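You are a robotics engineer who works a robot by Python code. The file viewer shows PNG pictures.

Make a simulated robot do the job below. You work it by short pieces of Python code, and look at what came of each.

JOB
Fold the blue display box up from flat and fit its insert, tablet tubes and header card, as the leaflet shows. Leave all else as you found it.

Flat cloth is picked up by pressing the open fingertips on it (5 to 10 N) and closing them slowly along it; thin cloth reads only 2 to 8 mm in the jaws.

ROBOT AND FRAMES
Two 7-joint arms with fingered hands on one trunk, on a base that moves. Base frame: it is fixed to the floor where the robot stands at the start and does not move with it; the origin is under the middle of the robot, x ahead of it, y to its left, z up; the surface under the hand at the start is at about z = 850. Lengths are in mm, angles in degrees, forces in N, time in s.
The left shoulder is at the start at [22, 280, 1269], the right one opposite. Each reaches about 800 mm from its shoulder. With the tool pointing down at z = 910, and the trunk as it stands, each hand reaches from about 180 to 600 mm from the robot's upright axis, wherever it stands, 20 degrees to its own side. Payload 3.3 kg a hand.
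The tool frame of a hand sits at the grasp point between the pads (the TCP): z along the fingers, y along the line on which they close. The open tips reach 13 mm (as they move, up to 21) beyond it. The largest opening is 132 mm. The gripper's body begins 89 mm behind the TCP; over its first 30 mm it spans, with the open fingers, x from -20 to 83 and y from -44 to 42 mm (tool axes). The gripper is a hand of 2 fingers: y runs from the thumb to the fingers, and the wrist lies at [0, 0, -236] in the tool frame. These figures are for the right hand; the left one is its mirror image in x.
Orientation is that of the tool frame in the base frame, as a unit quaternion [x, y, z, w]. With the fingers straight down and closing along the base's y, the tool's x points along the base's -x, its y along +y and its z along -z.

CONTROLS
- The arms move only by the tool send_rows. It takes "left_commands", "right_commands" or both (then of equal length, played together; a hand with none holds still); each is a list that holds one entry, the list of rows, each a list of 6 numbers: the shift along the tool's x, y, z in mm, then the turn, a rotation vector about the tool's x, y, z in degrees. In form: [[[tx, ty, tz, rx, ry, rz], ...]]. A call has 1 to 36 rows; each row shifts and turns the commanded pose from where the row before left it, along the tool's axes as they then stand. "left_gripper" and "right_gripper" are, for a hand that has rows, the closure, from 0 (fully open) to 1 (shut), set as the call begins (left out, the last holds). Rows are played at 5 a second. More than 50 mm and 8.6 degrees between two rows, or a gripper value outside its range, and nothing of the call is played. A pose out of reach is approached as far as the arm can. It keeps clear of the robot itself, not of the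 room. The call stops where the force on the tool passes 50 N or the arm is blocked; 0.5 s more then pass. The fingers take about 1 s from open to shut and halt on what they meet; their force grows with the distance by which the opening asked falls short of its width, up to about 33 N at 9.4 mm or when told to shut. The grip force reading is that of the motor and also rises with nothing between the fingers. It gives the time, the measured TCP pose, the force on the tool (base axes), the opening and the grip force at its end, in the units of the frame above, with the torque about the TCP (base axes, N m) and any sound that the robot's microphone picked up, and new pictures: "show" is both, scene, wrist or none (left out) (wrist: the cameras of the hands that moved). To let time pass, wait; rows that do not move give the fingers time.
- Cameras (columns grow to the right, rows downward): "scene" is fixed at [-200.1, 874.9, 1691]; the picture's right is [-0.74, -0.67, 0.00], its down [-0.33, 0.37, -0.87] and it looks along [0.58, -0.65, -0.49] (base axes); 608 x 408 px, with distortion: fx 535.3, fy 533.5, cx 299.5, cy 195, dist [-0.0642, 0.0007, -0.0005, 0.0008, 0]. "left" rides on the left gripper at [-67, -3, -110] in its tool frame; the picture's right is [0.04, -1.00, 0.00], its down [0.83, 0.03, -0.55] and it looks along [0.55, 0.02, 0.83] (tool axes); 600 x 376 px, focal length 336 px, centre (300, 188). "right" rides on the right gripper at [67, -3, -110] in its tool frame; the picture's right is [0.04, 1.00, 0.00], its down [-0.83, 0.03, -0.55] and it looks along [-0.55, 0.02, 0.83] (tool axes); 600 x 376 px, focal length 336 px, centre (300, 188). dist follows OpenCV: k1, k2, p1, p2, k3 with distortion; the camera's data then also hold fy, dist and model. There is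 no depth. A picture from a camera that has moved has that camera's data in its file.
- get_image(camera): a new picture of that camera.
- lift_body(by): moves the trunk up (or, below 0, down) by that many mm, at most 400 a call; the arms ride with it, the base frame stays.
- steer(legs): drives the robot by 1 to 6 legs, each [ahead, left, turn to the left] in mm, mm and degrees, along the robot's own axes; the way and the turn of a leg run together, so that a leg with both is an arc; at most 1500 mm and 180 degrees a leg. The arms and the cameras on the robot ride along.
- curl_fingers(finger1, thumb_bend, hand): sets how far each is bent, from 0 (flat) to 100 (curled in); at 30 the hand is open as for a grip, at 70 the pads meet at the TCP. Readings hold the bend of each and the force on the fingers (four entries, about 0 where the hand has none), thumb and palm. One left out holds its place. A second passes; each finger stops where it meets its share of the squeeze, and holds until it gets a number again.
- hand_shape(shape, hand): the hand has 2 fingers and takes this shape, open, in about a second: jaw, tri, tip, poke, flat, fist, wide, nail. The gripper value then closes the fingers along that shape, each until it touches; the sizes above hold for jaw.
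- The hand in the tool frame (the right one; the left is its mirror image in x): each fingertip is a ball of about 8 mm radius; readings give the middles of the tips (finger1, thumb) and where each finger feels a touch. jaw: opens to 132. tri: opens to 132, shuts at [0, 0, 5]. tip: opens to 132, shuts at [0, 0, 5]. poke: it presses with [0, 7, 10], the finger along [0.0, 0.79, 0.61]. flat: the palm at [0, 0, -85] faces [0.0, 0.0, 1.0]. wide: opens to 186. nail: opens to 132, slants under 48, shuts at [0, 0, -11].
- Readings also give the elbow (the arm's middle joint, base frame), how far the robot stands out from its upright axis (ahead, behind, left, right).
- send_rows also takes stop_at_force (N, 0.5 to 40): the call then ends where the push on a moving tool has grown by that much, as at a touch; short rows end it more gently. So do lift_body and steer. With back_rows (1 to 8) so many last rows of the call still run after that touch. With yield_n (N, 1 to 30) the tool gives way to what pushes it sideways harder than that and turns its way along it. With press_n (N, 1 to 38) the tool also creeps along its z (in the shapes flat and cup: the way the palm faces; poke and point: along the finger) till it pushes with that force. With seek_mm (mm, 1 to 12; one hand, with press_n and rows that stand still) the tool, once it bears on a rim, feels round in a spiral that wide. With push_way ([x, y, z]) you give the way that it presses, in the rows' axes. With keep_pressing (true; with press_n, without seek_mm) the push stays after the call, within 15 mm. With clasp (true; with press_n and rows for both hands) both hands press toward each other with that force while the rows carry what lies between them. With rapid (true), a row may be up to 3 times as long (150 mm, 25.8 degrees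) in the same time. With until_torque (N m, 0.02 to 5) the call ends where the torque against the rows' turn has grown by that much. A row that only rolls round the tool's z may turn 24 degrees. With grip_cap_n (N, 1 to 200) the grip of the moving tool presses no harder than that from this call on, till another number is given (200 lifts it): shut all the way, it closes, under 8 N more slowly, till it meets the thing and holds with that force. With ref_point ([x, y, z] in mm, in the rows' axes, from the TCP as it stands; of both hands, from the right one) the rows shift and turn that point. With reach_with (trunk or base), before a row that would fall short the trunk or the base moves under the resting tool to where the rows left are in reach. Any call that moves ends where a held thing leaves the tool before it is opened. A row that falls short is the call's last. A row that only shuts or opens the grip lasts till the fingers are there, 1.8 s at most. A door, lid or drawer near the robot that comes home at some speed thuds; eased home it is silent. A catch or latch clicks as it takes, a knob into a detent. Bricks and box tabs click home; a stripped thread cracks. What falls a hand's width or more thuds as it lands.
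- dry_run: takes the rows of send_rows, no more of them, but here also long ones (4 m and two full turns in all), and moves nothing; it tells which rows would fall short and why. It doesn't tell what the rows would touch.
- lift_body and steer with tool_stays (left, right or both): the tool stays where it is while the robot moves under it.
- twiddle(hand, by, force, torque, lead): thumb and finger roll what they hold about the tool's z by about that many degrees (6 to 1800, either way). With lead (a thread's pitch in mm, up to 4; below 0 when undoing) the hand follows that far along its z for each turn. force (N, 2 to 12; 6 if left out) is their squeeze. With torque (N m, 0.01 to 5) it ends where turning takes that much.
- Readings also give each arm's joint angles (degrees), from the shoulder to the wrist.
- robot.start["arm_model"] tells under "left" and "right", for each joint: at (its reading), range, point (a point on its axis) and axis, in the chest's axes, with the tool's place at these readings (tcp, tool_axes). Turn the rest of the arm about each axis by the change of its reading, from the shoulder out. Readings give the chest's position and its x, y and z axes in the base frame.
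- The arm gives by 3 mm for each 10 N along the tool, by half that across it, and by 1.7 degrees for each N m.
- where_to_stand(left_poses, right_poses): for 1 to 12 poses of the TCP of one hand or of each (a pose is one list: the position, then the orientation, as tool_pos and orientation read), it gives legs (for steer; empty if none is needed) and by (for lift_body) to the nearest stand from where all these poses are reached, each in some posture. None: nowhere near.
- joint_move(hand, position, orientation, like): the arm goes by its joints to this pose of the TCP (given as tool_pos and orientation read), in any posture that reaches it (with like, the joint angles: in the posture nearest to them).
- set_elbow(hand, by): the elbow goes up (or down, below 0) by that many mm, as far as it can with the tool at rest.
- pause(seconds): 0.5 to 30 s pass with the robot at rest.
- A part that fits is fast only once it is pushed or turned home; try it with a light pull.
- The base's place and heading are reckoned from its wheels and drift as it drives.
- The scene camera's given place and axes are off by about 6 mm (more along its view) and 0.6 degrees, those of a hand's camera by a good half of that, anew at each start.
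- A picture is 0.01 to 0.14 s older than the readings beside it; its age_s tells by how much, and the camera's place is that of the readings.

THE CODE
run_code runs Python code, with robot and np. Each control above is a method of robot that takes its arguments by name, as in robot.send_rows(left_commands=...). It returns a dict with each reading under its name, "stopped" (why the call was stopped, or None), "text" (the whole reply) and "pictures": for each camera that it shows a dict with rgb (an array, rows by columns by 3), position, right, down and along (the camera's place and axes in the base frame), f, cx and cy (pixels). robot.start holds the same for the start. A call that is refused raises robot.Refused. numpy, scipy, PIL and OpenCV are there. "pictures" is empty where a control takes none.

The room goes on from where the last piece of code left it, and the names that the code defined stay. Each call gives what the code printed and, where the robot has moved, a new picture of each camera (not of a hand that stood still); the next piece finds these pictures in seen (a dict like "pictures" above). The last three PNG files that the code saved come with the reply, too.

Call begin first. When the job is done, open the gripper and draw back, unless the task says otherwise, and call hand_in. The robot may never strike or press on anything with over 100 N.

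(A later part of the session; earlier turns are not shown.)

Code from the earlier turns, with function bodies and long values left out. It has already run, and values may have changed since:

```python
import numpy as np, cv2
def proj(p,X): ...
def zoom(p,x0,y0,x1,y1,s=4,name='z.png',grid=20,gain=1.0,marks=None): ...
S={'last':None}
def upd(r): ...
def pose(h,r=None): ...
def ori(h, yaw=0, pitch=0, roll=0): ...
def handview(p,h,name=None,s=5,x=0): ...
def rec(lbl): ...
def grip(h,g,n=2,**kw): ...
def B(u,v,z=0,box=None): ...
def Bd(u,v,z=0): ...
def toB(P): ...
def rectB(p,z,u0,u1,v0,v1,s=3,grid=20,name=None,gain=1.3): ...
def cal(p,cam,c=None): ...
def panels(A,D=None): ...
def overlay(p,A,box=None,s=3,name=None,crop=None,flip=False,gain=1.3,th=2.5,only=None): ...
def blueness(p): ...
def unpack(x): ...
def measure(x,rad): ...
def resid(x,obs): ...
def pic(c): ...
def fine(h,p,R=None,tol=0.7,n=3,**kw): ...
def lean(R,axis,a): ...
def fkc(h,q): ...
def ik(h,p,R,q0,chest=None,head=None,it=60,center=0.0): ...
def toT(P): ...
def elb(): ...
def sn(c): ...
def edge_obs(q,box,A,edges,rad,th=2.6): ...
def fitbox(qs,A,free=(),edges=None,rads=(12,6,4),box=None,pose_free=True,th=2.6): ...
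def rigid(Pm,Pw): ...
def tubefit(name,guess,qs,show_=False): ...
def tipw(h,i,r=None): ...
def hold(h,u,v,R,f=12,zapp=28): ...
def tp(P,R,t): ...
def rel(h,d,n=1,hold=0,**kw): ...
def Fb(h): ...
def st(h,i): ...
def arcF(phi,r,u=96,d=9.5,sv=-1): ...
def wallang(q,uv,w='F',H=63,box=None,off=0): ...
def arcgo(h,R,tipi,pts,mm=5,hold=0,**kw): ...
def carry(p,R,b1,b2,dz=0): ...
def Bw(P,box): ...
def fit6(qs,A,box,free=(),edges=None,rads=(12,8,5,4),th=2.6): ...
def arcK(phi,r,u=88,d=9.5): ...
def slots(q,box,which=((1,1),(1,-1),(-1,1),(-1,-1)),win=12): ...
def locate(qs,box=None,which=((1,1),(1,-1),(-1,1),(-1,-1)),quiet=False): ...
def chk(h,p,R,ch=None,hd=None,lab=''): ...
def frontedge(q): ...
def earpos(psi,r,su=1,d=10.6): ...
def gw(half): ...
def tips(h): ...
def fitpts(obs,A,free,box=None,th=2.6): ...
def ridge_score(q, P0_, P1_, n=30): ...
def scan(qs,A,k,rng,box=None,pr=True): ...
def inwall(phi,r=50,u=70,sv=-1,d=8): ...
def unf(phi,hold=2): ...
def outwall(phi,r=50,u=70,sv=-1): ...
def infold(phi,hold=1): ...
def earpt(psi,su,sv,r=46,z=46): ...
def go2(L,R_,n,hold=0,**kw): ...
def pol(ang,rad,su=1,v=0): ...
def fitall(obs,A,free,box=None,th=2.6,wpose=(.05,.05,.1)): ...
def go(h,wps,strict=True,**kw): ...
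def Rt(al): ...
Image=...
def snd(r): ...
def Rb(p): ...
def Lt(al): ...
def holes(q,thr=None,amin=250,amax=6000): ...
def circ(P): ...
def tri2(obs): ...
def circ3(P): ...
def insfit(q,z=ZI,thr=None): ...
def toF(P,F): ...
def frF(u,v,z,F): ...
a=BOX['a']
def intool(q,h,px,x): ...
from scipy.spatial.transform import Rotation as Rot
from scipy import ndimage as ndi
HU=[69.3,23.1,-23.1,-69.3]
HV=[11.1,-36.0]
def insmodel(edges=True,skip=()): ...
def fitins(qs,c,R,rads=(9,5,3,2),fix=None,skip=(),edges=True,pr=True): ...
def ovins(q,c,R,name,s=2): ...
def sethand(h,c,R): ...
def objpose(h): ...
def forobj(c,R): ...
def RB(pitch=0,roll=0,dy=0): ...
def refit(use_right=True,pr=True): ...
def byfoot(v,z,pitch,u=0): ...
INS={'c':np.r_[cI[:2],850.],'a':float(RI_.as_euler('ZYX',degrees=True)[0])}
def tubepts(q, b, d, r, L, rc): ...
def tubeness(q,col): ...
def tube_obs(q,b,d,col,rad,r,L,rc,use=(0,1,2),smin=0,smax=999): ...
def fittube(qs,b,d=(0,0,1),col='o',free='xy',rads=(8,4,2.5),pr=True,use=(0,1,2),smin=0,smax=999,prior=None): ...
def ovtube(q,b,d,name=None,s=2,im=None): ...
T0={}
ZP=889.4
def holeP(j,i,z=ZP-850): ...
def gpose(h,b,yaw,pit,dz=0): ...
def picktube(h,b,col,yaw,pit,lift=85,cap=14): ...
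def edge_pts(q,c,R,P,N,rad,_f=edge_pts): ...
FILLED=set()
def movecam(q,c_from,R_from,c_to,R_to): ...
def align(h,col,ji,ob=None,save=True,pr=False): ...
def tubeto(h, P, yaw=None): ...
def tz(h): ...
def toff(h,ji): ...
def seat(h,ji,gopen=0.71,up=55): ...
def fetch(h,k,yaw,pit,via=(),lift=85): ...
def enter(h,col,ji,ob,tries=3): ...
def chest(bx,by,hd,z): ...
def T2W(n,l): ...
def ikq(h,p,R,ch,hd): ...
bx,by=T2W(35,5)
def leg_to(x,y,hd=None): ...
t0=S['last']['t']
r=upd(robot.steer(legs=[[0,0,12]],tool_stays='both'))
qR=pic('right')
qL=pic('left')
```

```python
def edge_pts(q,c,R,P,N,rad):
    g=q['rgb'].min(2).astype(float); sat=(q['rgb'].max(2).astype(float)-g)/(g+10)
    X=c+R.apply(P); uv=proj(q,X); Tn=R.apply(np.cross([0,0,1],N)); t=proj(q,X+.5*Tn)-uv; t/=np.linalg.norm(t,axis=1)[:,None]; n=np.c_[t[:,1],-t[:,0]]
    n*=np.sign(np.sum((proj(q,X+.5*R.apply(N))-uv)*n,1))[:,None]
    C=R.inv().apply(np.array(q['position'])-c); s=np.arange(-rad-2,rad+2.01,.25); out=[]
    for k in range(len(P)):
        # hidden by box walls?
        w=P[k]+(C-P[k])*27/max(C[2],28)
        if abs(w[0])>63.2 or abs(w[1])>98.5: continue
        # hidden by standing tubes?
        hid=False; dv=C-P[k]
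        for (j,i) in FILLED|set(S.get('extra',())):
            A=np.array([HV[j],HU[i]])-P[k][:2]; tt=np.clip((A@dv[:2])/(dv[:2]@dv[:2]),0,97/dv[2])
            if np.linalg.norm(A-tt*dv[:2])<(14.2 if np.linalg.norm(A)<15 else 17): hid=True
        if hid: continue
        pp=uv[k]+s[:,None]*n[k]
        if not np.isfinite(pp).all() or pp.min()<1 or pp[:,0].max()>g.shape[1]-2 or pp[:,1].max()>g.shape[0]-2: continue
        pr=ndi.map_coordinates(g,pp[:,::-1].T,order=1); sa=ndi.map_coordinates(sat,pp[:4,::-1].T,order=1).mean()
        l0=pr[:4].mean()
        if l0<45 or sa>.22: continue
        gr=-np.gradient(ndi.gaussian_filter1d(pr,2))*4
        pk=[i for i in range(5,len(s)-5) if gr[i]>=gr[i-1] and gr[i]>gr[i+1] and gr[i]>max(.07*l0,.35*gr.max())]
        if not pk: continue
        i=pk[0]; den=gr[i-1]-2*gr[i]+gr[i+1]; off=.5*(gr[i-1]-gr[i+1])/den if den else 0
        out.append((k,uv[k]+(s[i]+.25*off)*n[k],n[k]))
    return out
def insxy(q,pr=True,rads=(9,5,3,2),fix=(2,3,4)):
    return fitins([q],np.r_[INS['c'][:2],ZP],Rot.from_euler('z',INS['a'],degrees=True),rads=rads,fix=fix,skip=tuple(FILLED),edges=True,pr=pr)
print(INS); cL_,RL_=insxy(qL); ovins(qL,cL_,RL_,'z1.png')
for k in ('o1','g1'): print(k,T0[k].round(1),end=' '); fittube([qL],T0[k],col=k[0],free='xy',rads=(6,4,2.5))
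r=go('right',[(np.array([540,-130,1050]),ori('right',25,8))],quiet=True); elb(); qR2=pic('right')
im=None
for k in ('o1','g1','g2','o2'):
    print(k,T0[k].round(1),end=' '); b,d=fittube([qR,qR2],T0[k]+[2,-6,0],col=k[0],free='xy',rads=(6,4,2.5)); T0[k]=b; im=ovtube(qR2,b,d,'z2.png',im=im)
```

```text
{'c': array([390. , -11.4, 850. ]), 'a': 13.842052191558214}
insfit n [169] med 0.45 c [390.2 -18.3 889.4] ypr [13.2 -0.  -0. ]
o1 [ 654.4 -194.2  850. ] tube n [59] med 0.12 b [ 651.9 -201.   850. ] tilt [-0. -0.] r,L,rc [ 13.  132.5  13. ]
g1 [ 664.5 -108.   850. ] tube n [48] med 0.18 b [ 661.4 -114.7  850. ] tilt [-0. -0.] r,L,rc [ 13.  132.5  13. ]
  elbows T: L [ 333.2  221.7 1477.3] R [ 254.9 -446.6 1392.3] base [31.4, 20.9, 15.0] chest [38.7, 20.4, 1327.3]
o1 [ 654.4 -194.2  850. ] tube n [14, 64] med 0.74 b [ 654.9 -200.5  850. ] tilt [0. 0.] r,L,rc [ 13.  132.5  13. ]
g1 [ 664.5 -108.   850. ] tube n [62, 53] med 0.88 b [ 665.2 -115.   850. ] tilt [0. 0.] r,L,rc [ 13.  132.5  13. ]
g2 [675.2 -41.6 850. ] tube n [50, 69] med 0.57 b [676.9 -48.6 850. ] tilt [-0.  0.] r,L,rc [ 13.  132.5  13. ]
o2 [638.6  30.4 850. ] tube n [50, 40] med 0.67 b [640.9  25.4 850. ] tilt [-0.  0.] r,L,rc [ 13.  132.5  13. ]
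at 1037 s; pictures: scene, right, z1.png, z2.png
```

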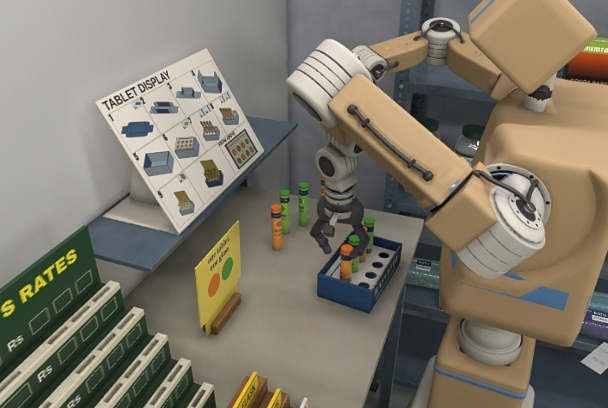

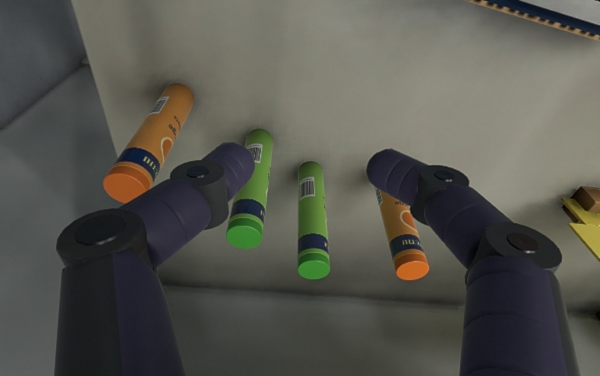

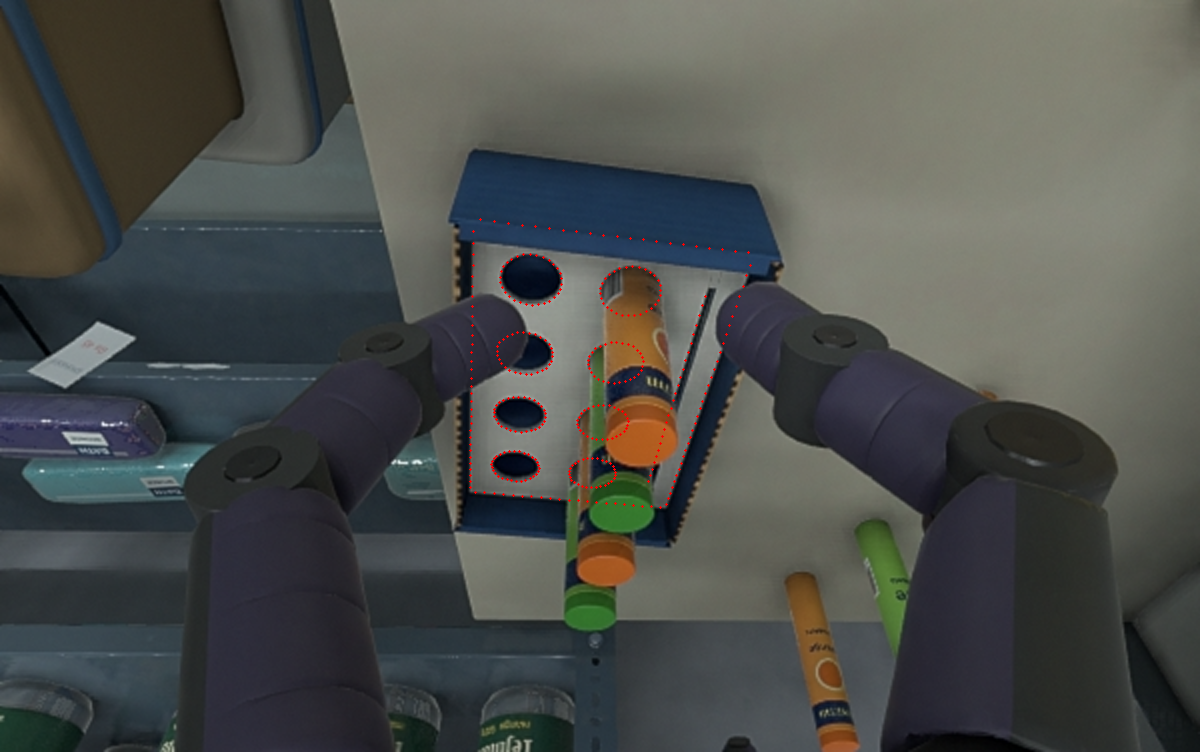

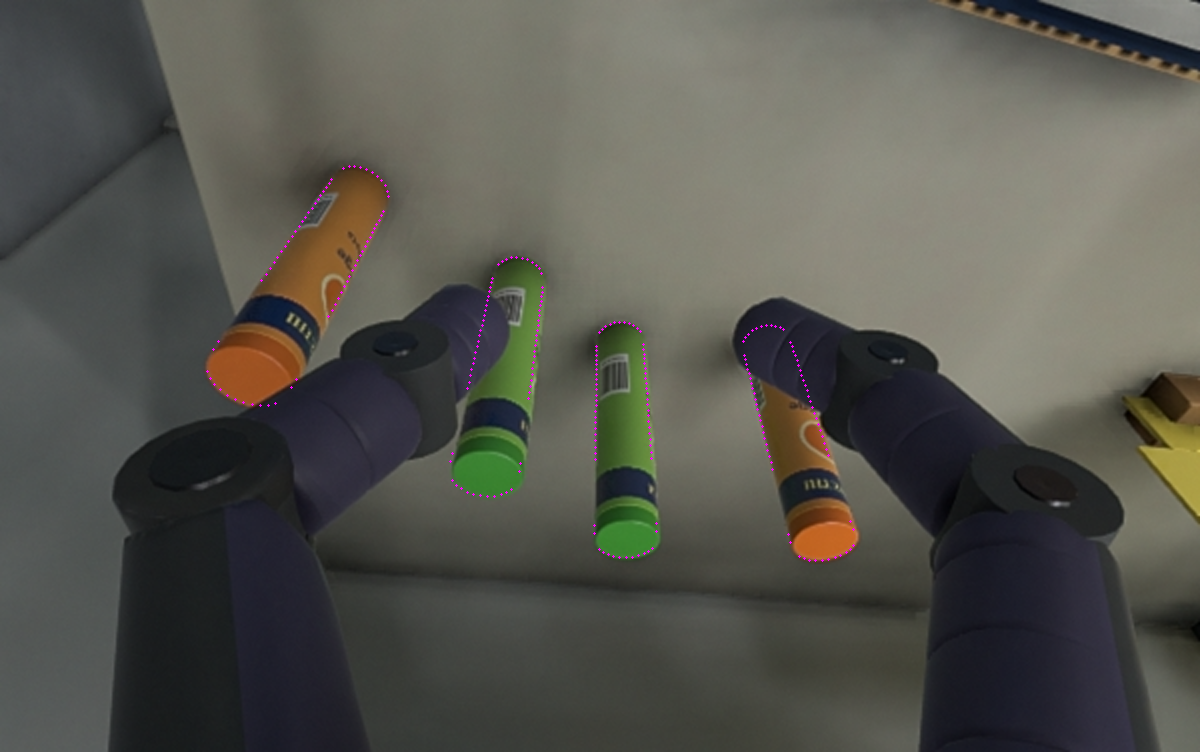

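```python
INS={'c':np.array([390.0,-17.5,850.]),'a':13.4}; BOX={'c':INS['c'].copy(),'a':INS['a']}; a=BOX['a']
def align(h,col,ji,ob=None,save=True,pr=False):
    qs=[pic(h)]+([pic(ob)] if ob else []); S['extra']=[ji]
    F=[insxy(q,pr=pr,rads=(7,4,2.5,2)) for q in qs]; S['extra']=[]
    INS['c']=np.r_[F[0][0][:2],850.]; INS['a']=float(F[0][1].as_euler('ZYX',degrees=True)[0])
    q2=[qs[0]]+[movecam(q,*f,*F[0]) for q,f in zip(qs[1:],F[1:])]
    bb,Rr=objpose(h); smin=max(0,ZP-bb[2]+3)
    b,d=fittube(q2,bb,Rr.apply([0,0,1]),col=col,free='xyzab',rads=(7,3,2.5),prior={'z':.6,'a':.1,'b':.1},pr=pr,smin=smin)
    sethand(h,b,Rot.align_vectors([d],[[0,0,1]])[0])
    off=toF(b,INS)-np.array([HU[ji[1]],HV[ji[0]]]); t=np.radians(INS['a'])
    print(f'  off(u,v) {off.round(1)} z {b[2]-ZP:.1f} tilt(u,v) {np.degrees([-np.sin(t)*d[0]+np.cos(t)*d[1],np.cos(t)*d[0]+np.sin(t)*d[1]]).round(1)} INS {INS["c"][:2].round(1)} {INS["a"]:.1f} camdiff {(F[-1][0]-F[0][0])[:2].round(1)}')
    if save:
        ims=[]
        for q in q2:
            s=5; uv=proj(q,b[None]+d*15)[0]; x0=int(np.clip(uv[0]-55,0,490)); y0=int(np.clip(uv[1]-50,0,266))
            im=cv2.resize(q['rgb'],None,fx=s,fy=s,interpolation=cv2.INTER_CUBIC); im=np.clip(255*(im/255.)**(1/1.4),0,255).astype(np.uint8); im=ovtube(q,b,d,s=s,im=im)
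            for p in proj(q,np.array([holeP(*ji)+14.35*np.array([np.cos(t),np.sin(t),0]) for t in np.radians(np.arange(0,360,12))])): cv2.circle(im,tuple(int(v) for v in ((p+.5)*s-.5).round()),2,(255,0,0),-1)
            ims.append(im[y0*s:(y0+110)*s,x0*s:(x0+110)*s])
        Image.fromarray(np.hstack(ims)).save('al.png')
    return b,d,off
r=go('left',[(B(175,-36,185),ori('left',a-90,10))],quiet=True,grip=0.1)
fetch('right','o1',15,8,via=[(np.array([590,-170,1040]),ori('right',18,8))]); elb()
for P in [tubeto('right',frF(-130,170,140,INS),25),tubeto('right',frF(-75,80,152,INS),a+35),tubeto('right',holeP(1,3,152),a+45),tubeto('right',holeP(1,3,52),a+45)]: chk('right',*P)
```

```text
elbows T: L [ 342.9  230.4 1467. ] R [ 281.5 -417.8 1366. ] base [31.4, 20.9, 15.0] chest [39.0, 20.2, 1327.4]
tube n [63] med 0.71 b [ 655.7 -202.   850. ] tilt [ 0. -0.] r,L,rc [ 13.  132.5  13. ]
tube n [64] med 0.68 b [ 655.5 -201.3  850. ] tilt [ 0. -0.] r,L,rc [ 13.  132.5  13. ]
  err [ 0.4 -0.1 -0.6]
  w 21.1 ff [5.9, 0.0, 0.1, 0.0, 6.0, 0.1] tips [[0.2, 19.3, 4.5], [-1.0, -17.9, 4.7]] touch [[1.1, 14.6, 4.6], [0.6, -11.6, 5.2]] F [-0.1, 0.1, 0.0]
  lifted F [-0.3, -0.07, -0.64] w 21.2
tube n [63] med 0.33 b [ 653.1 -201.5  941.3] tilt [-2.1  0.8] r,L,rc [ 13.  132.5  13. ]
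  elbows T: L [ 341.4  229.3 1469. ] R [ 276.9 -412.1 1385.8] base [31.4, 20.9, 15.0] chest [40.3, 19.7, 1323.5]
 right [ 118   20 -126   74  -66   28   44] err 0.0 m 18 elbowT [ 272. -388. 1440.] wristT [ 447. -297. 1404.]
 right [ 126   25 -121  103  -62   23   44] err 0.0 m 22 elbowT [ 246. -406. 1470.] wristT [ 369. -257. 1419.]
 right [ 132   32 -115  134  -60   18   58] err 0.0 m 10 elbowT [ 214. -433. 1486.] wristT [ 263. -251. 1421.]
 right [ 112   30 -119  133  -60   -3   55] err 0.0 m 11 elbowT [ 262. -429. 1410.] wristT [ 288. -249. 1327.]
at 1048 s; pictures: scene, right, left
```

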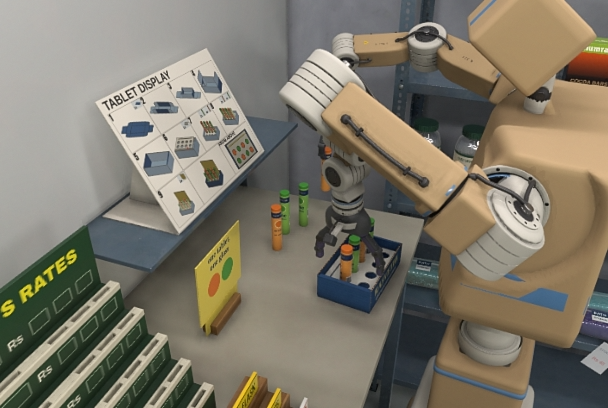

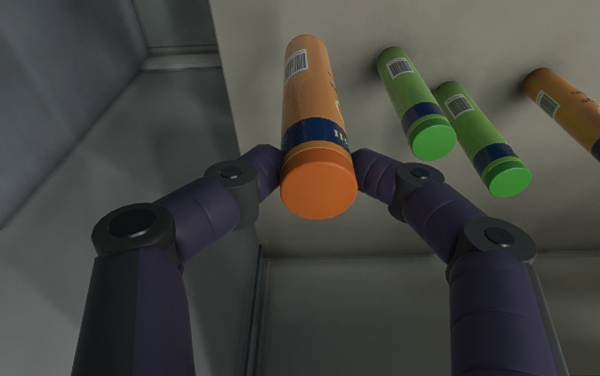

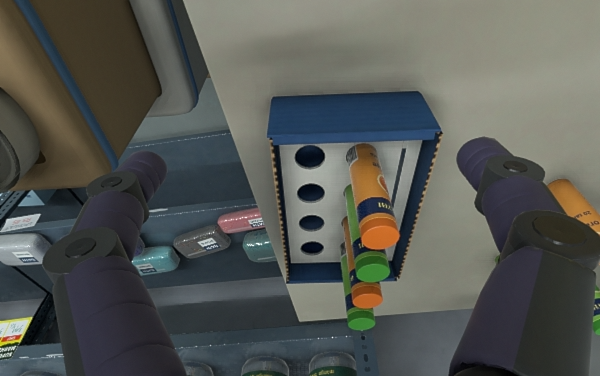

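```python
print(S['last']['right_finger forces'],S['last']['right_finger_force'],objpose('right')[0])
r=go('right',[tubeto('right',frF(-190,220,125,INS),20),tubeto('right',frF(-130,150,150,INS),30),tubeto('right',frF(-75,70,155,INS),a+35),tubeto('right',holeP(1,3,155),a+45)],quiet=True,mm=16,resume=False); snd(r); elb()
print(fine('right',*tubeto('right',holeP(1,3,152),a+45),tol=1.5,n=1))
r=go('right',[tubeto('right',holeP(1,3,56),a+45)],quiet=True,mm=8,stop_at_force=2.5,resume=False); snd(r); elb()
b,d,off=align('right','o',(1,3),'left',pr=True)
```

```text
[12.8, 0.0, 0.0, 0.0, 13.2, 0.0] 13.8 [ 653.1 -201.8  939.3]
  elbows T: L [ 344.3  231.4 1466.5] R [ 220.4 -442.4 1462.3] base [31.4, 20.9, 15.0] chest [37.7, 20.7, 1325.0]
[ 1.6  1.4 -1.3]
  elbows T: L [ 338.8  230.  1466.8] R [ 260.4 -436.2 1400.5] base [31.4, 20.9, 15.0] chest [38.9, 19.2, 1326.3]
insfit n [68] med 0.24 c [392.  -14.3 889.4] ypr [13.3 -0.  -0. ]
insfit n [157] med 0.44 c [390.1 -19.8 889.4] ypr [13.2 -0.  -0. ]
tube n [41, 57] med 0.67 b [374.  -90.8 901.6] tilt [-0.5  1.2] r,L,rc [ 13.  132.5  13. ]
  off(u,v) [-1.   0.9] z 12.2 tilt(u,v) [ 1.3 -0.2] INS [392.  -14.3] 13.3 camdiff [-1.9 -5.4]
at 1059 s; pictures: scene, right, al.png
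```

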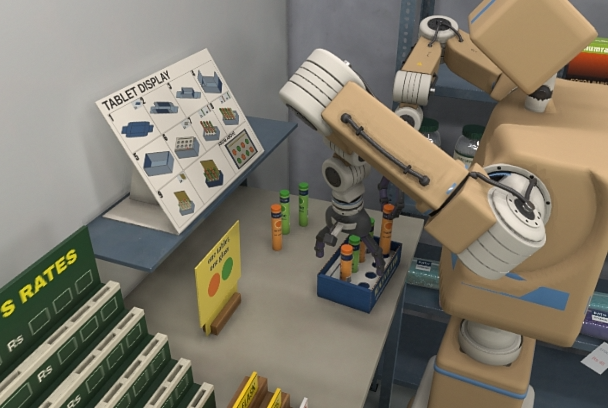

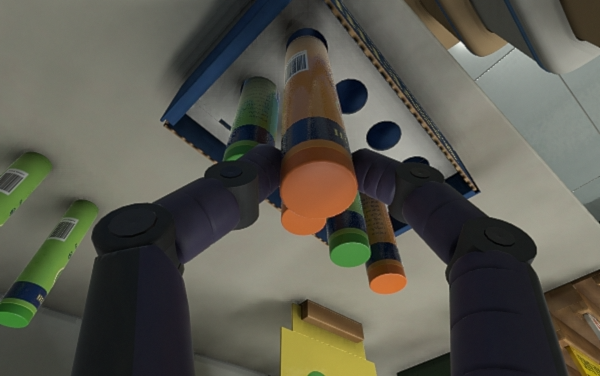

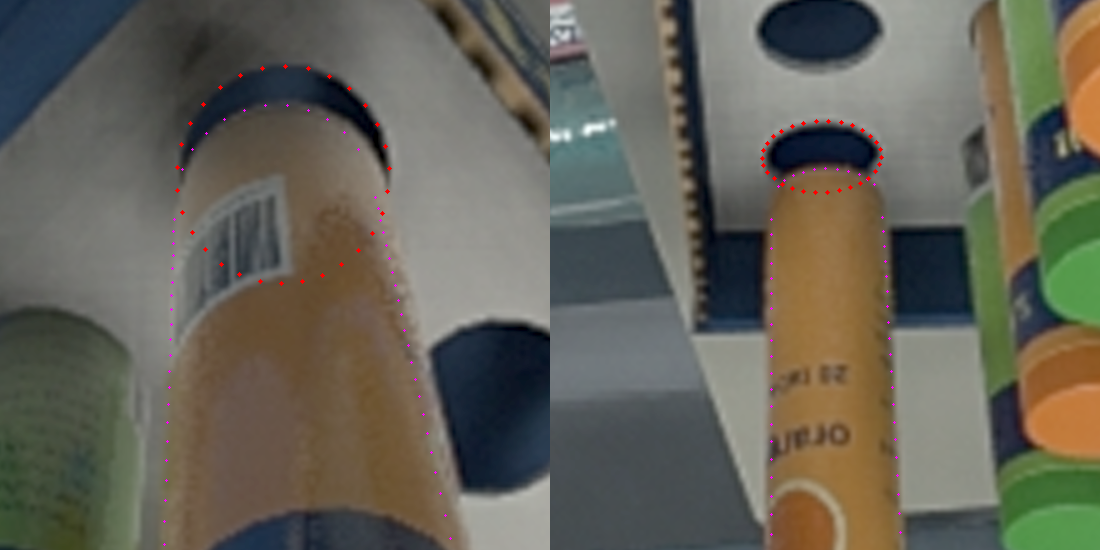

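```python
ok=enter('right','o',(1,3),'left'); print(ok)
if ok: seat('right',(1,3))
```

```text
off(u,v) [-0.4  1. ] z 12.2 tilt(u,v) [ 1.1 -0.3] INS [392.  -14.4] 13.3 camdiff [-1.8 -5.4]
  pre [-3.2 -2.3] 6.8
  in: stop False [0.  1.2] -9.0 [-0.1 -0.2  0.2]
  off(u,v) [0.3 0.6] z -7.9 tilt(u,v) [0.1 0.4] INS [389.8 -12.8] 13.8 camdiff [ 0.3 -6.7]
True
  seat: stop True off [0.5 0.9] z 2.6 F [ 0.7 -0.5 -0.3]
at 1069 s; pictures: scene, right, al.png
```

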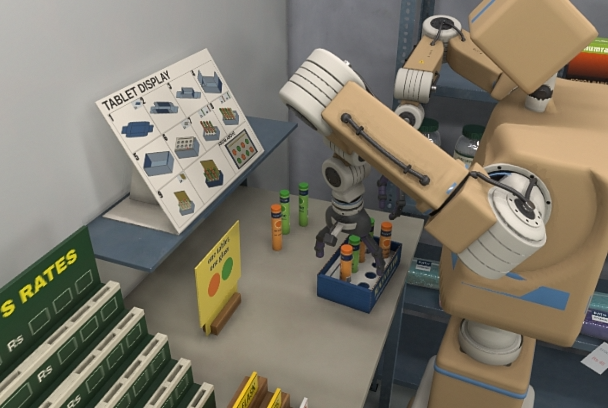

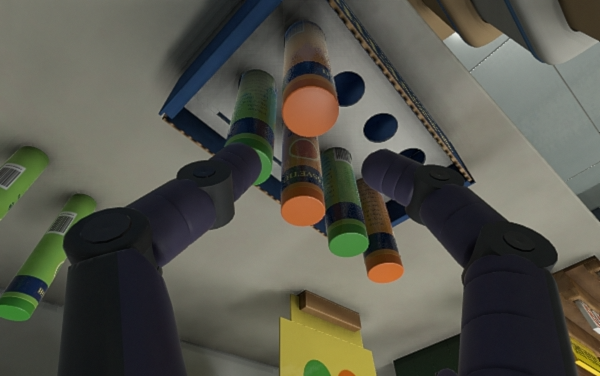

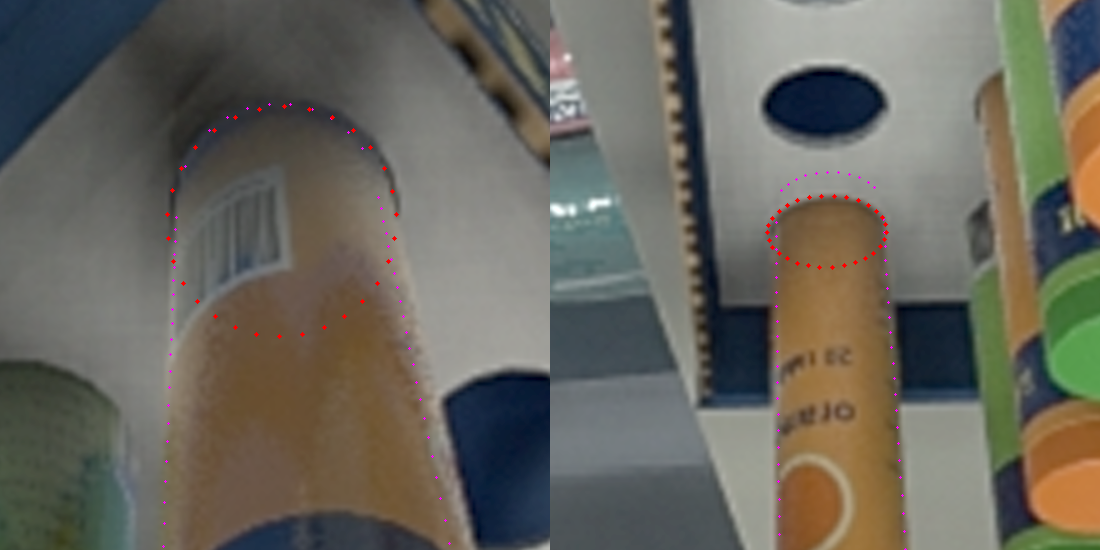

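```python
def carry(h,ji,yaw0,first=None):
    b0=objpose(h)[0]; u0,v0=toF(b0,INS)
    W=[tubeto(h,frF(u0*.8+HU[ji[1]]*.2,v0-60,110,INS),yaw0),tubeto(h,frF(u0*.5+HU[ji[1]]*.5,140,152,INS),(yaw0+a+45)/2),tubeto(h,frF(HU[ji[1]],65,155,INS),a+40),tubeto(h,holeP(*ji,155),a+45)]
    for P in W:
        q,e,m,_=ik(h,*P,S['last'][h+'_joint angles'],center=.3)
        if e>1 or m<3: raise RuntimeError(f'reach {e} {m}')
    r=go(h,W,quiet=True,mm=16,resume=False); snd(r); elb()
    fine(h,*tubeto(h,holeP(*ji,152),a+45),tol=2,n=1)
    r=go(h,[tubeto(h,holeP(*ji,54),a+45)],quiet=True,mm=8,stop_at_force=2.5,resume=False); snd(r)
    if r['stopped']: raise RuntimeError('touch')
fetch('right','g1',25,12,via=[(frF(-60,40,200,INS),ori('right',a+40,10)),(np.array([570,-110,1045]),ori('right',28,12))]); elb()
carry('right',(1,2),25)
ok=enter('right','g',(1,2),'left'); print(ok)
if ok: seat('right',(1,2))
```

```text
elbows T: L [ 340.6  227.3 1472. ] R [ 302.  -366.  1360.2] base [31.4, 20.9, 15.0] chest [38.4, 20.0, 1329.6]
tube n [48] med 0.45 b [ 665.4 -114.5  850. ] tilt [ 0. -0.] r,L,rc [ 13.  132.5  13. ]
tube n [60] med 0.47 b [ 665.5 -114.8  850. ] tilt [0. 0.] r,L,rc [ 13.  132.5  13. ]
  err [ 1.3 -0.6 -1.2]
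  w 22.4 ff [12.8, 0.0, 0.0, 0.0, 12.4, 0.0] tips [[0.7, 19.7, 4.7], [0.2, -17.1, 4.3]] touch [[0.8, 15.7, 4.1], [1.7, -11.6, 3.8]] F [0.9, 0.6, -0.8]
  lifted F [-0.4, -0.28, -0.67] w 22.4
tube n [70] med 0.26 b [ 664.7 -117.6  939.7] tilt [-2.7  0.2] r,L,rc [ 13.  132.5  13. ]
  elbows T: L [ 343.4  232.3 1467. ] R [ 298.5 -364.6 1378.5] base [31.4, 20.9, 15.0] chest [38.0, 19.9, 1324.7]
  elbows T: L [ 339.9  227.9 1469.3] R [ 248.  -408.9 1454.8] base [31.4, 20.9, 15.0] chest [39.4, 20.4, 1327.1]
  off(u,v) [ 8.3 -1.4] z 8.5 tilt(u,v) [-1.6  0.6] INS [390.7 -13.7] 13.3 camdiff [ 0.7 -6.2]
  off(u,v) [ 0.8 -0.2] z 11.4 tilt(u,v) [ 0.3 -0.2] INS [391.8 -13.8] 12.9 camdiff [-0.5 -6.2]
  pre [0.2 1. ] 5.3
  in: stop True [-0.5  1.1] 3.9 [ 0.6  0.1 -0.7]
  off(u,v) [-0.6  1.7] z 3.4 tilt(u,v) [-0.6 -0.5] INS [391.7 -13.1] 13.3 camdiff [-0.4 -6.8]
  off(u,v) [-1.1  1.9] z 10.9 tilt(u,v) [-0.4 -0.8] INS [391.1 -14. ] 12.8 camdiff [ 0.3 -6. ]
  pre [-0.4 -0.4] 4.9
  in: stop True [0.4 0.6] 3.6 [-0.  -0.4 -0.4]
  off(u,v) [ 0.8 -0.6] z 3.3 tilt(u,v) [-0.4  0.4] INS [390.9 -13.9] 12.7 camdiff [ 0.4 -6.1]
  off(u,v) [ 0.  -0.2] z 10.9 tilt(u,v) [0.1 0.4] INS [391.7 -12.7] 13.5 camdiff [-0.3 -7.3]
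  pre [-1.8 -1.3] 2.9
  in: stop True [-1.2 -1.8] 2.8 [ 0.2 -0.1  0.5]
  off(u,v) [-1.1 -1.2] z 3.3 tilt(u,v) [ 0.3 -0.3] INS [390.  -11.9] 12.3 camdiff [ 1.2 -8.1]
False
at 1105 s; pictures: scene, right, al.png
```

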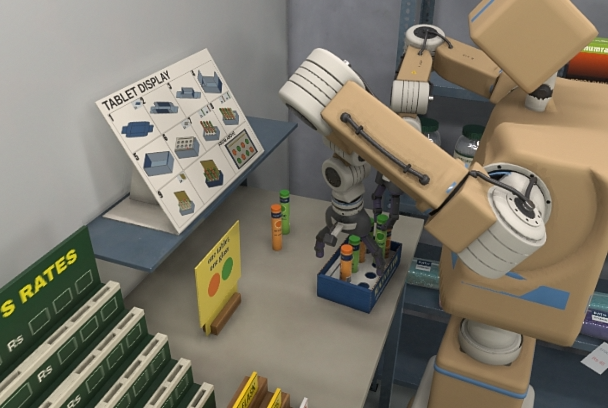

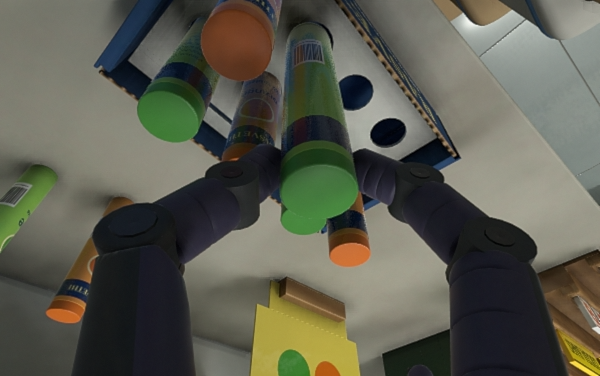

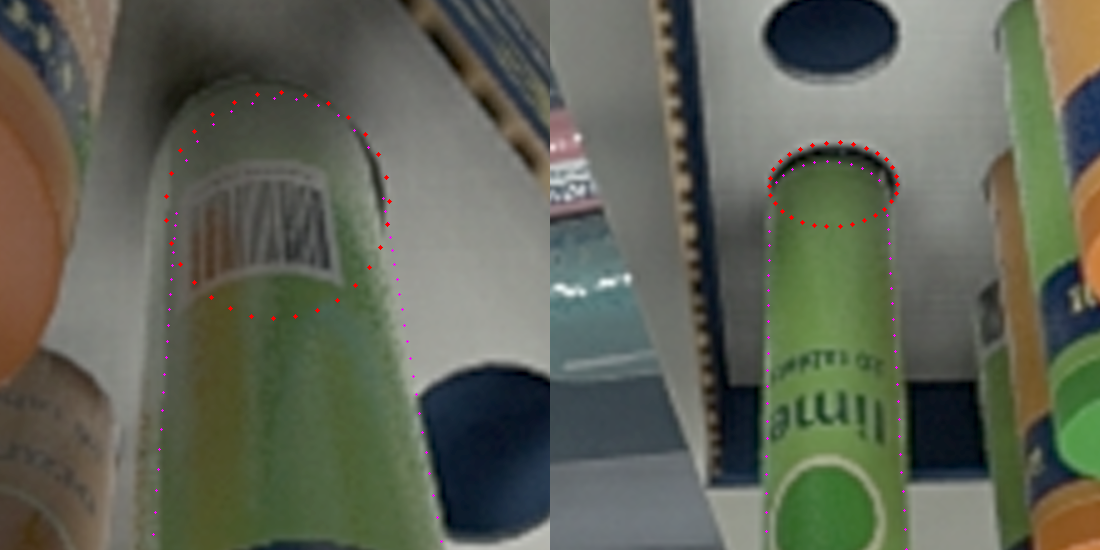

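```python
b,d,off=align('right','g',(1,2),'left',save=False)
qR=pic('right'); qL=pic('left')
zoom(qR,260,0,380,160,s=7,name='z1.png',grid=10,gain=1.6)
zoom(qL,270,190,360,330,s=7,name='z2.png',grid=10,gain=1.4)
```

```text
off(u,v) [-0.5 -0.5] z 11.0 tilt(u,v) [ 1.  -0.3] INS [391.  -14.3] 13.0 camdiff [ 0.3 -5.8]
at 1105 s; pictures: z1.png, z2.png
```

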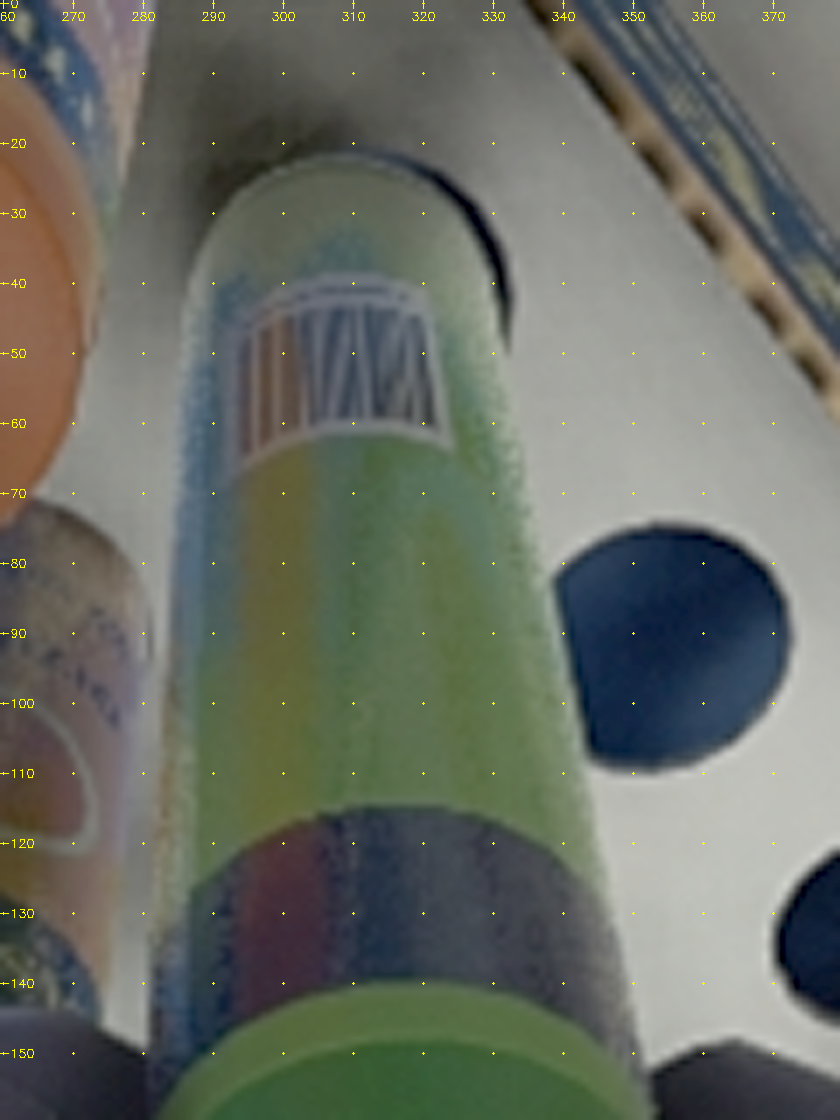

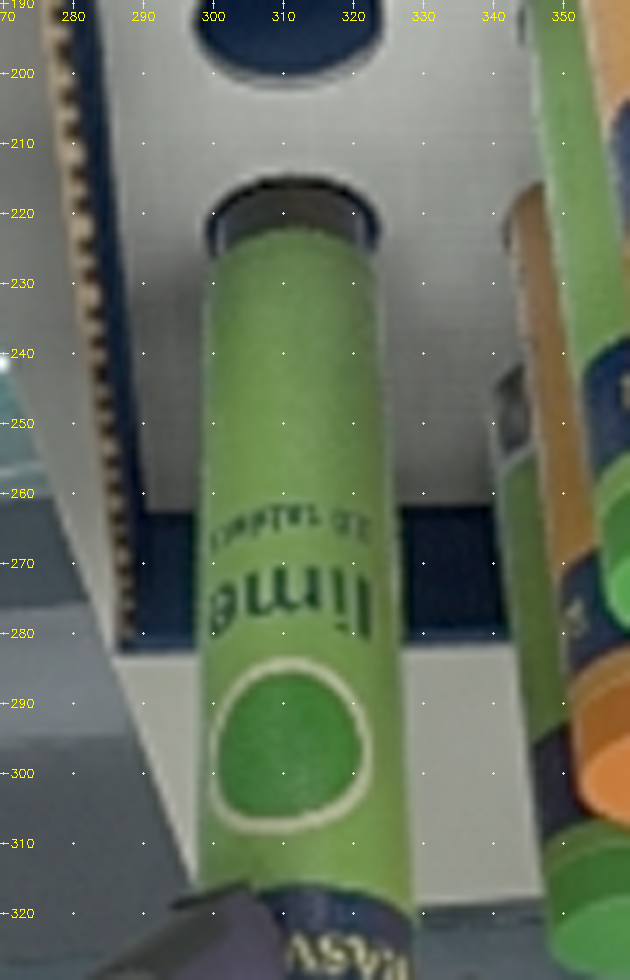

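```python
h='right'; ji=(1,2)
b,Ro=objpose(h); btrue=frF(HU[2]-3.3,HV[1]-0.7,ZP-850+8.2,INS); print(b,btrue); sethand(h,btrue,Ro)
print(fine(h,*tubeto(h,holeP(*ji,z=ZP-850+5)),tol=.6,n=4),toff(h,ji),tz(h))
def look2(h,ji,ob):
    ims=[]
    for c in (h,ob):
        q=pic(c); s=6; uv=proj(q,holeP(*ji)[None])[0]; x0=int(np.clip(uv[0]-45,0,510)); y0=int(np.clip(uv[1]-40,0,286))
        im=cv2.resize(q['rgb'][y0:y0+90,x0:x0+90],None,fx=s,fy=s,interpolation=cv2.INTER_CUBIC); ims.append(np.clip(255*(im/255.)**(1/1.6),0,255).astype(np.uint8))
    Image.fromarray(np.hstack(ims)).save('al.png')
look2(h,ji,'left')
```

```text
[360.8 -45.4 900.4] [361.2 -48.2 897.6]
[-0.1 -1.1  0.9] [-1.8 -0.7] 5.908038153121424
at 1108 s; pictures: scene, al.png
```

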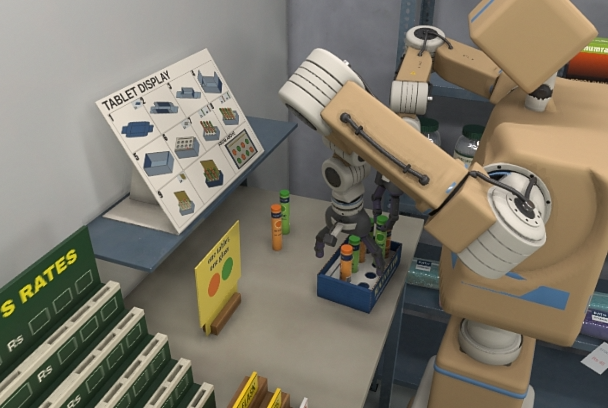

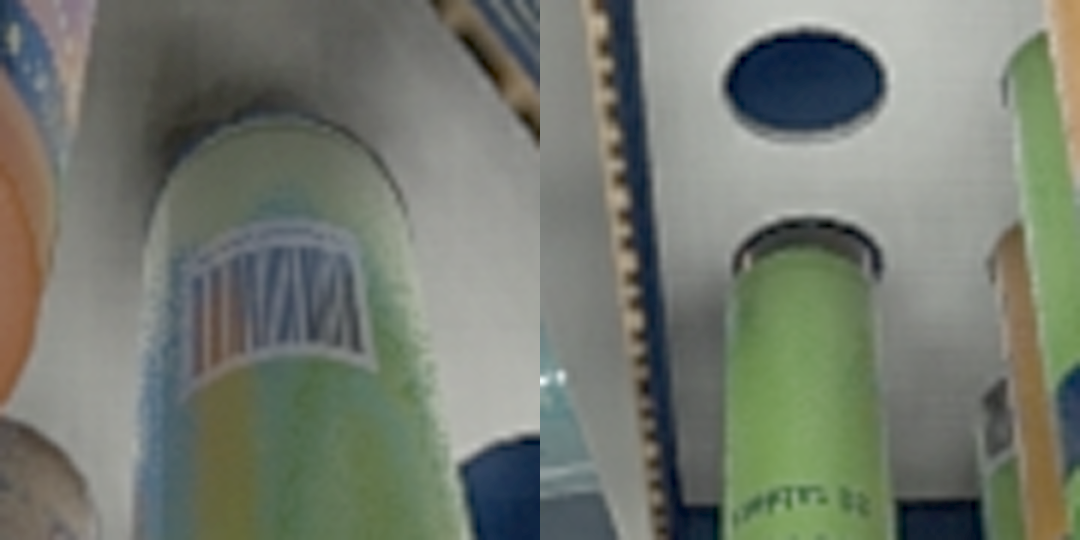

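```python
def creep(h,P,tol=.6,n=6,gain=.65):
    for i in range(n):
        e=np.array(P)-objpose(h)[0]
        if np.linalg.norm(e[:2])<tol and abs(e[2])<1.5: break
        rel(h,e*gain,n=2,hold=1)
    return (objpose(h)[0]-P).round(1)
print(creep(h,holeP(*ji,z=ZP-850+3.5))); look2(h,ji,'left')
r=rel(h,[0,0,-12],n=8,stop_at_force=2.5); print(bool(r['stopped']),toff(h,ji),tz(h),Fb(h))
```

```text
[-0.4 -0.4  0. ]
False [ 0.8 -0.5] -10.389139489966283 [-0.6 -0.5 -1.1]
at 1112 s; pictures: scene, right, al.png
```

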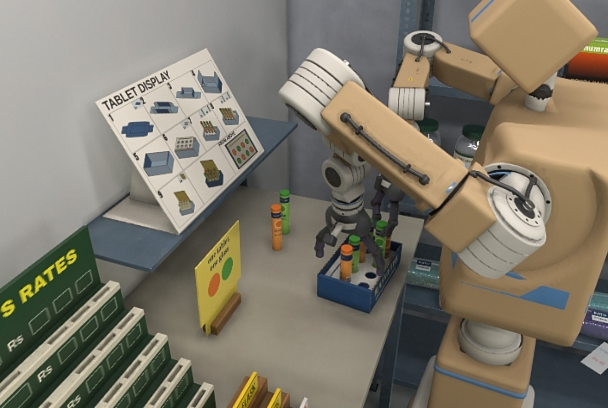

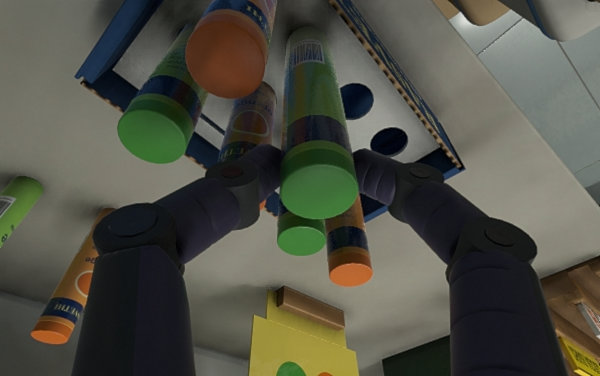

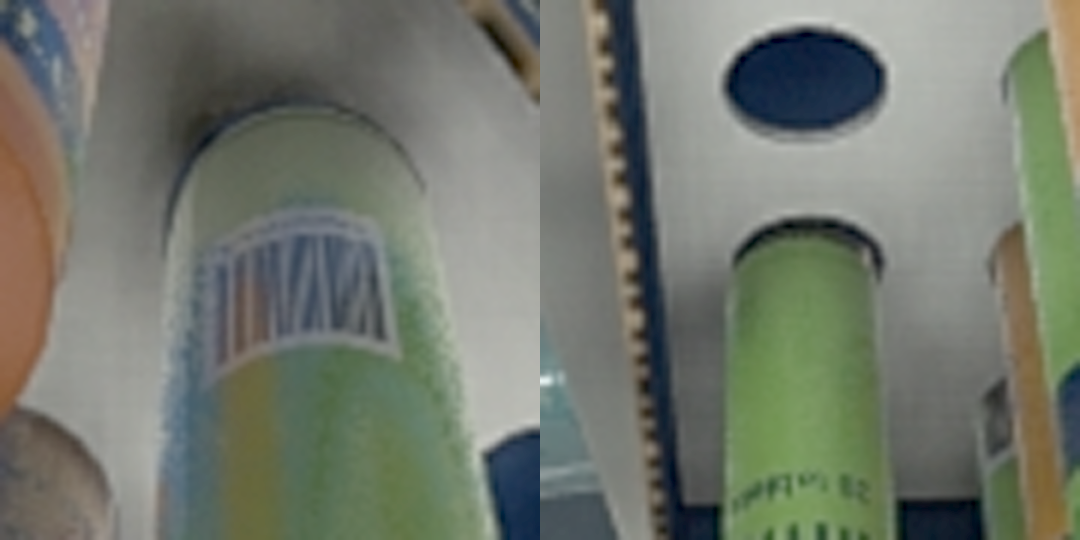

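```python
seat('right',(1,2))
ch=np.array(S['last']['chest position'])
for dzc in (0,-30):
  for pit in (14,18,22):
    s=f'dz {dzc} pit {pit} '
    for k,yaw in [('o2',38),('g2',28)]:
        for dz in (0,85):
            e,m,el,q=ikq('right',*gpose('right',T0[k],yaw,pit,dz),ch+[0,0,dzc],15.0); s+=f'{k}[{e:.0f},{m:.0f},{q[3]:.0f}] '
    for i in (0,1):
        for dz in (3,155):
            e,m,el,q=ikq('right',*gpose('right',holeP(1,i),a+45,pit,dz),ch+[0,0,dzc],15.0); s+=f'h{i}[{e:.0f},{m:.0f},{el[1]:.0f},{q[3]:.0f}] '
    print(s)
```

```text
seat: stop False off [-0.1 -0.5] z 0.4 F [0.4 0.6 1.8]
dz 0 pit 14 o2[0,6,26] o2[0,12,34] g2[0,2,24] g2[0,9,31] h0[0,26,-301,118] h0[0,20,-315,124] h1[0,19,-348,125] h1[0,12,-361,132] 
dz 0 pit 18 o2[0,23,36] o2[0,25,45] g2[0,26,33] g2[0,25,42] h0[0,22,-311,122] h0[0,15,-324,129] h1[0,16,-360,128] h1[0,8,-371,136] 
dz 0 pit 22 o2[0,30,47] o2[0,27,56] g2[0,31,45] g2[0,26,54] h0[0,19,-321,125] h0[0,11,-332,133] h1[0,13,-372,131] h1[0,4,-379,140] 
dz -30 pit 14 o2[0,10,30] o2[0,10,35] g2[0,7,27] g2[0,7,32] h0[0,23,-301,121] h0[0,21,-321,123] h1[0,16,-347,128] h1[0,14,-366,130] 
dz -30 pit 18 o2[0,24,40] o2[0,25,46] g2[0,28,37] g2[0,24,43] h0[0,19,-309,125] h0[0,16,-331,128] h1[0,13,-357,131] h1[0,9,-377,135] 
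dz -30 pit 22 o2[0,29,51] o2[0,26,57] g2[0,29,49] g2[0,25,54] h0[0,16,-317,128] h0[0,12,-340,132] h1[0,9,-367,135] h1[0,5,-387,139]
at 1118 s; pictures: scene, right
```

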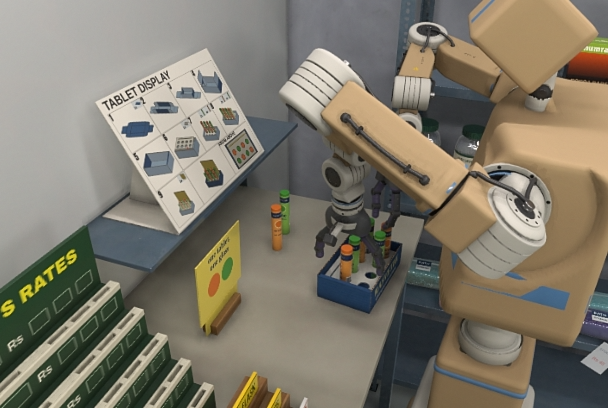

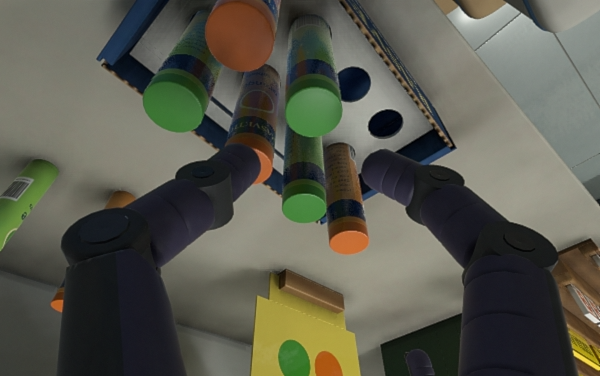

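```python
def fetch(h,k,yaw,pit,via=(),lift=85):
    r=go(h,list(via)+[gpose(h,T0[k],yaw,pit,55)],quiet=True,grip=0.67); elb()
    q=pic(h); b,d=fittube([q],T0[k],col=k[0],free='xy',rads=(7,3,2.5))
    if np.linalg.norm(b-T0[k])>7: ovtube(q,b,d,'z1.png'); raise RuntimeError('tube not where expected')
    b=picktube(h,(b+T0[k])/2,k[0],yaw,pit,lift)
    q=pic(h); S['qpick']=(q,*pose(h)); bb,Rr=objpose(h); b2,d2=fittube([q],bb,Rr.apply([0,0,1]),col=k[0],free='xyab',rads=(6,3,2.5),prior={'a':.3,'b':.3}); ovtube(q,b2,d2,'z1.png')
    sethand(h,(bb+b2)/2,Rot.align_vectors([(d2+[0,0,1])/2],[[0,0,1]])[0])
def align(h,col,ji,ob=None,save=True,pr=False):
    qs=[pic(h)]+([pic(ob)] if ob else []); S['extra']=[ji]
    F=[insxy(q,pr=pr,rads=(7,4,2.5,2)) for q in qs]; S['extra']=[]
    INS['c']=np.r_[F[0][0][:2],850.]; INS['a']=float(F[0][1].as_euler('ZYX',degrees=True)[0])
    q2=[qs[0]]+[movecam(q,*f,*F[0]) for q,f in zip(qs[1:],F[1:])]
    qv=dict(qs[0]); qv['rgb']=S['qpick'][0]['rgb']; qv.pop('tno',None); qv.pop('tng',None)
    bb,Rr=objpose(h); smin=max(0,ZP-bb[2]+3)
    b,d=fittube([qv]+q2[1:],bb,Rr.apply([0,0,1]),col=col,free='xyab',rads=(7,3,2.5),prior={'a':.1,'b':.1},pr=pr,smin=smin)
    sethand(h,b,Rot.align_vectors([d],[[0,0,1]])[0])
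    off=toF(b,INS)-np.array([HU[ji[1]],HV[ji[0]]]); t=np.radians(INS['a'])
    print(f'  off(u,v) {off.round(1)} z {b[2]-ZP:.1f} tilt(u,v) {np.degrees([-np.sin(t)*d[0]+np.cos(t)*d[1],np.cos(t)*d[0]+np.sin(t)*d[1]]).round(1)} INS {INS["c"][:2].round(1)} {INS["a"]:.1f} camdiff {(F[-1][0]-F[0][0])[:2].round(1)}')
    if save:
        ims=[]
        for q in q2:
            s=5; uv=proj(q,b[None]+d*15)[0]; x0=int(np.clip(uv[0]-55,0,490)); y0=int(np.clip(uv[1]-50,0,266))
            im=cv2.resize(q['rgb'],None,fx=s,fy=s,interpolation=cv2.INTER_CUBIC); im=np.clip(255*(im/255.)**(1/1.4),0,255).astype(np.uint8); im=ovtube(q,b,d,s=s,im=im)
            for p in proj(q,np.array([holeP(*ji)+14.35*np.array([np.cos(t),np.sin(t),0]) for t in np.radians(np.arange(0,360,12))])): cv2.circle(im,tuple(int(v) for v in ((p+.5)*s-.5).round()),2,(255,0,0),-1)
            ims.append(im[y0*s:(y0+110)*s,x0*s:(x0+110)*s])
        Image.fromarray(np.hstack(ims)).save('al.png')
    return b,d,off
r=go('left',[(B(190,-36,185),ori('left',a-90,10))],quiet=True)
fetch('right','o2',36,17,via=[(frF(-20,40,200,INS),ori('right',a+40,14)),(np.array([560,-20,1040]),ori('right',38,17))]); elb()
carry('right',(1,1),36)
b,d,off=align('right','o',(1,1),'left',pr=True)
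```

```text
elbows T: L [ 347.2  246.6 1471. ] R [ 314.4 -284.3 1346.9] base [31.4, 20.9, 15.0] chest [38.3, 21.3, 1330.1]
tube n [47] med 0.74 b [639.4  25.  850. ] tilt [ 0. -0.] r,L,rc [ 13.  132.5  13. ]
tube n [57] med 0.59 b [641.5  25.7 850. ] tilt [ 0. -0.] r,L,rc [ 13.  132.5  13. ]
  err [-0.5 -0.2  0.1]
  w 21.6 ff [10.9, 0.0, 0.0, 0.0, 11.2, 0.1] tips [[-0.5, 17.5, 5.0], [-0.1, -18.1, 4.0]] touch [[3.1, 13.1, 3.3], [1.0, -11.4, 3.7]] F [-0.8, 0.2, -0.5]
  lifted F [-0.11, -0.33, -0.84] w 21.6
tube n [62] med 1.06 b [638.5  24.6 937.2] tilt [-0.1  0.4] r,L,rc [ 13.  132.5  13. ]
  elbows T: L [ 347.2  246.6 1471. ] R [ 315.7 -290.8 1366.6] base [31.4, 20.9, 15.0] chest [38.6, 21.4, 1330.0]
  elbows T: L [ 342.9  245.6 1467.5] R [ 266.6 -377.3 1449.1] base [31.4, 20.9, 15.0] chest [37.4, 21.0, 1323.4]
insfit n [40] med 0.28 c [390.3 -13.  889.4] ypr [13.4 -0.   0. ]
insfit n [84] med 0.46 c [391.1 -21.1 889.4] ypr [13.3 -0.   0. ]
tube n [62, 69] med 0.69 b [349.7   4.  904.2] tilt [-0.9 -2.8] r,L,rc [ 13.  132.5  13. ]
  off(u,v) [2.8 0.5] z 14.8 tilt(u,v) [-2.6 -1.5] INS [390.3 -13. ] 13.4 camdiff [ 0.8 -8. ]
at 1141 s; pictures: scene, right, left, z1.png, al.png
```

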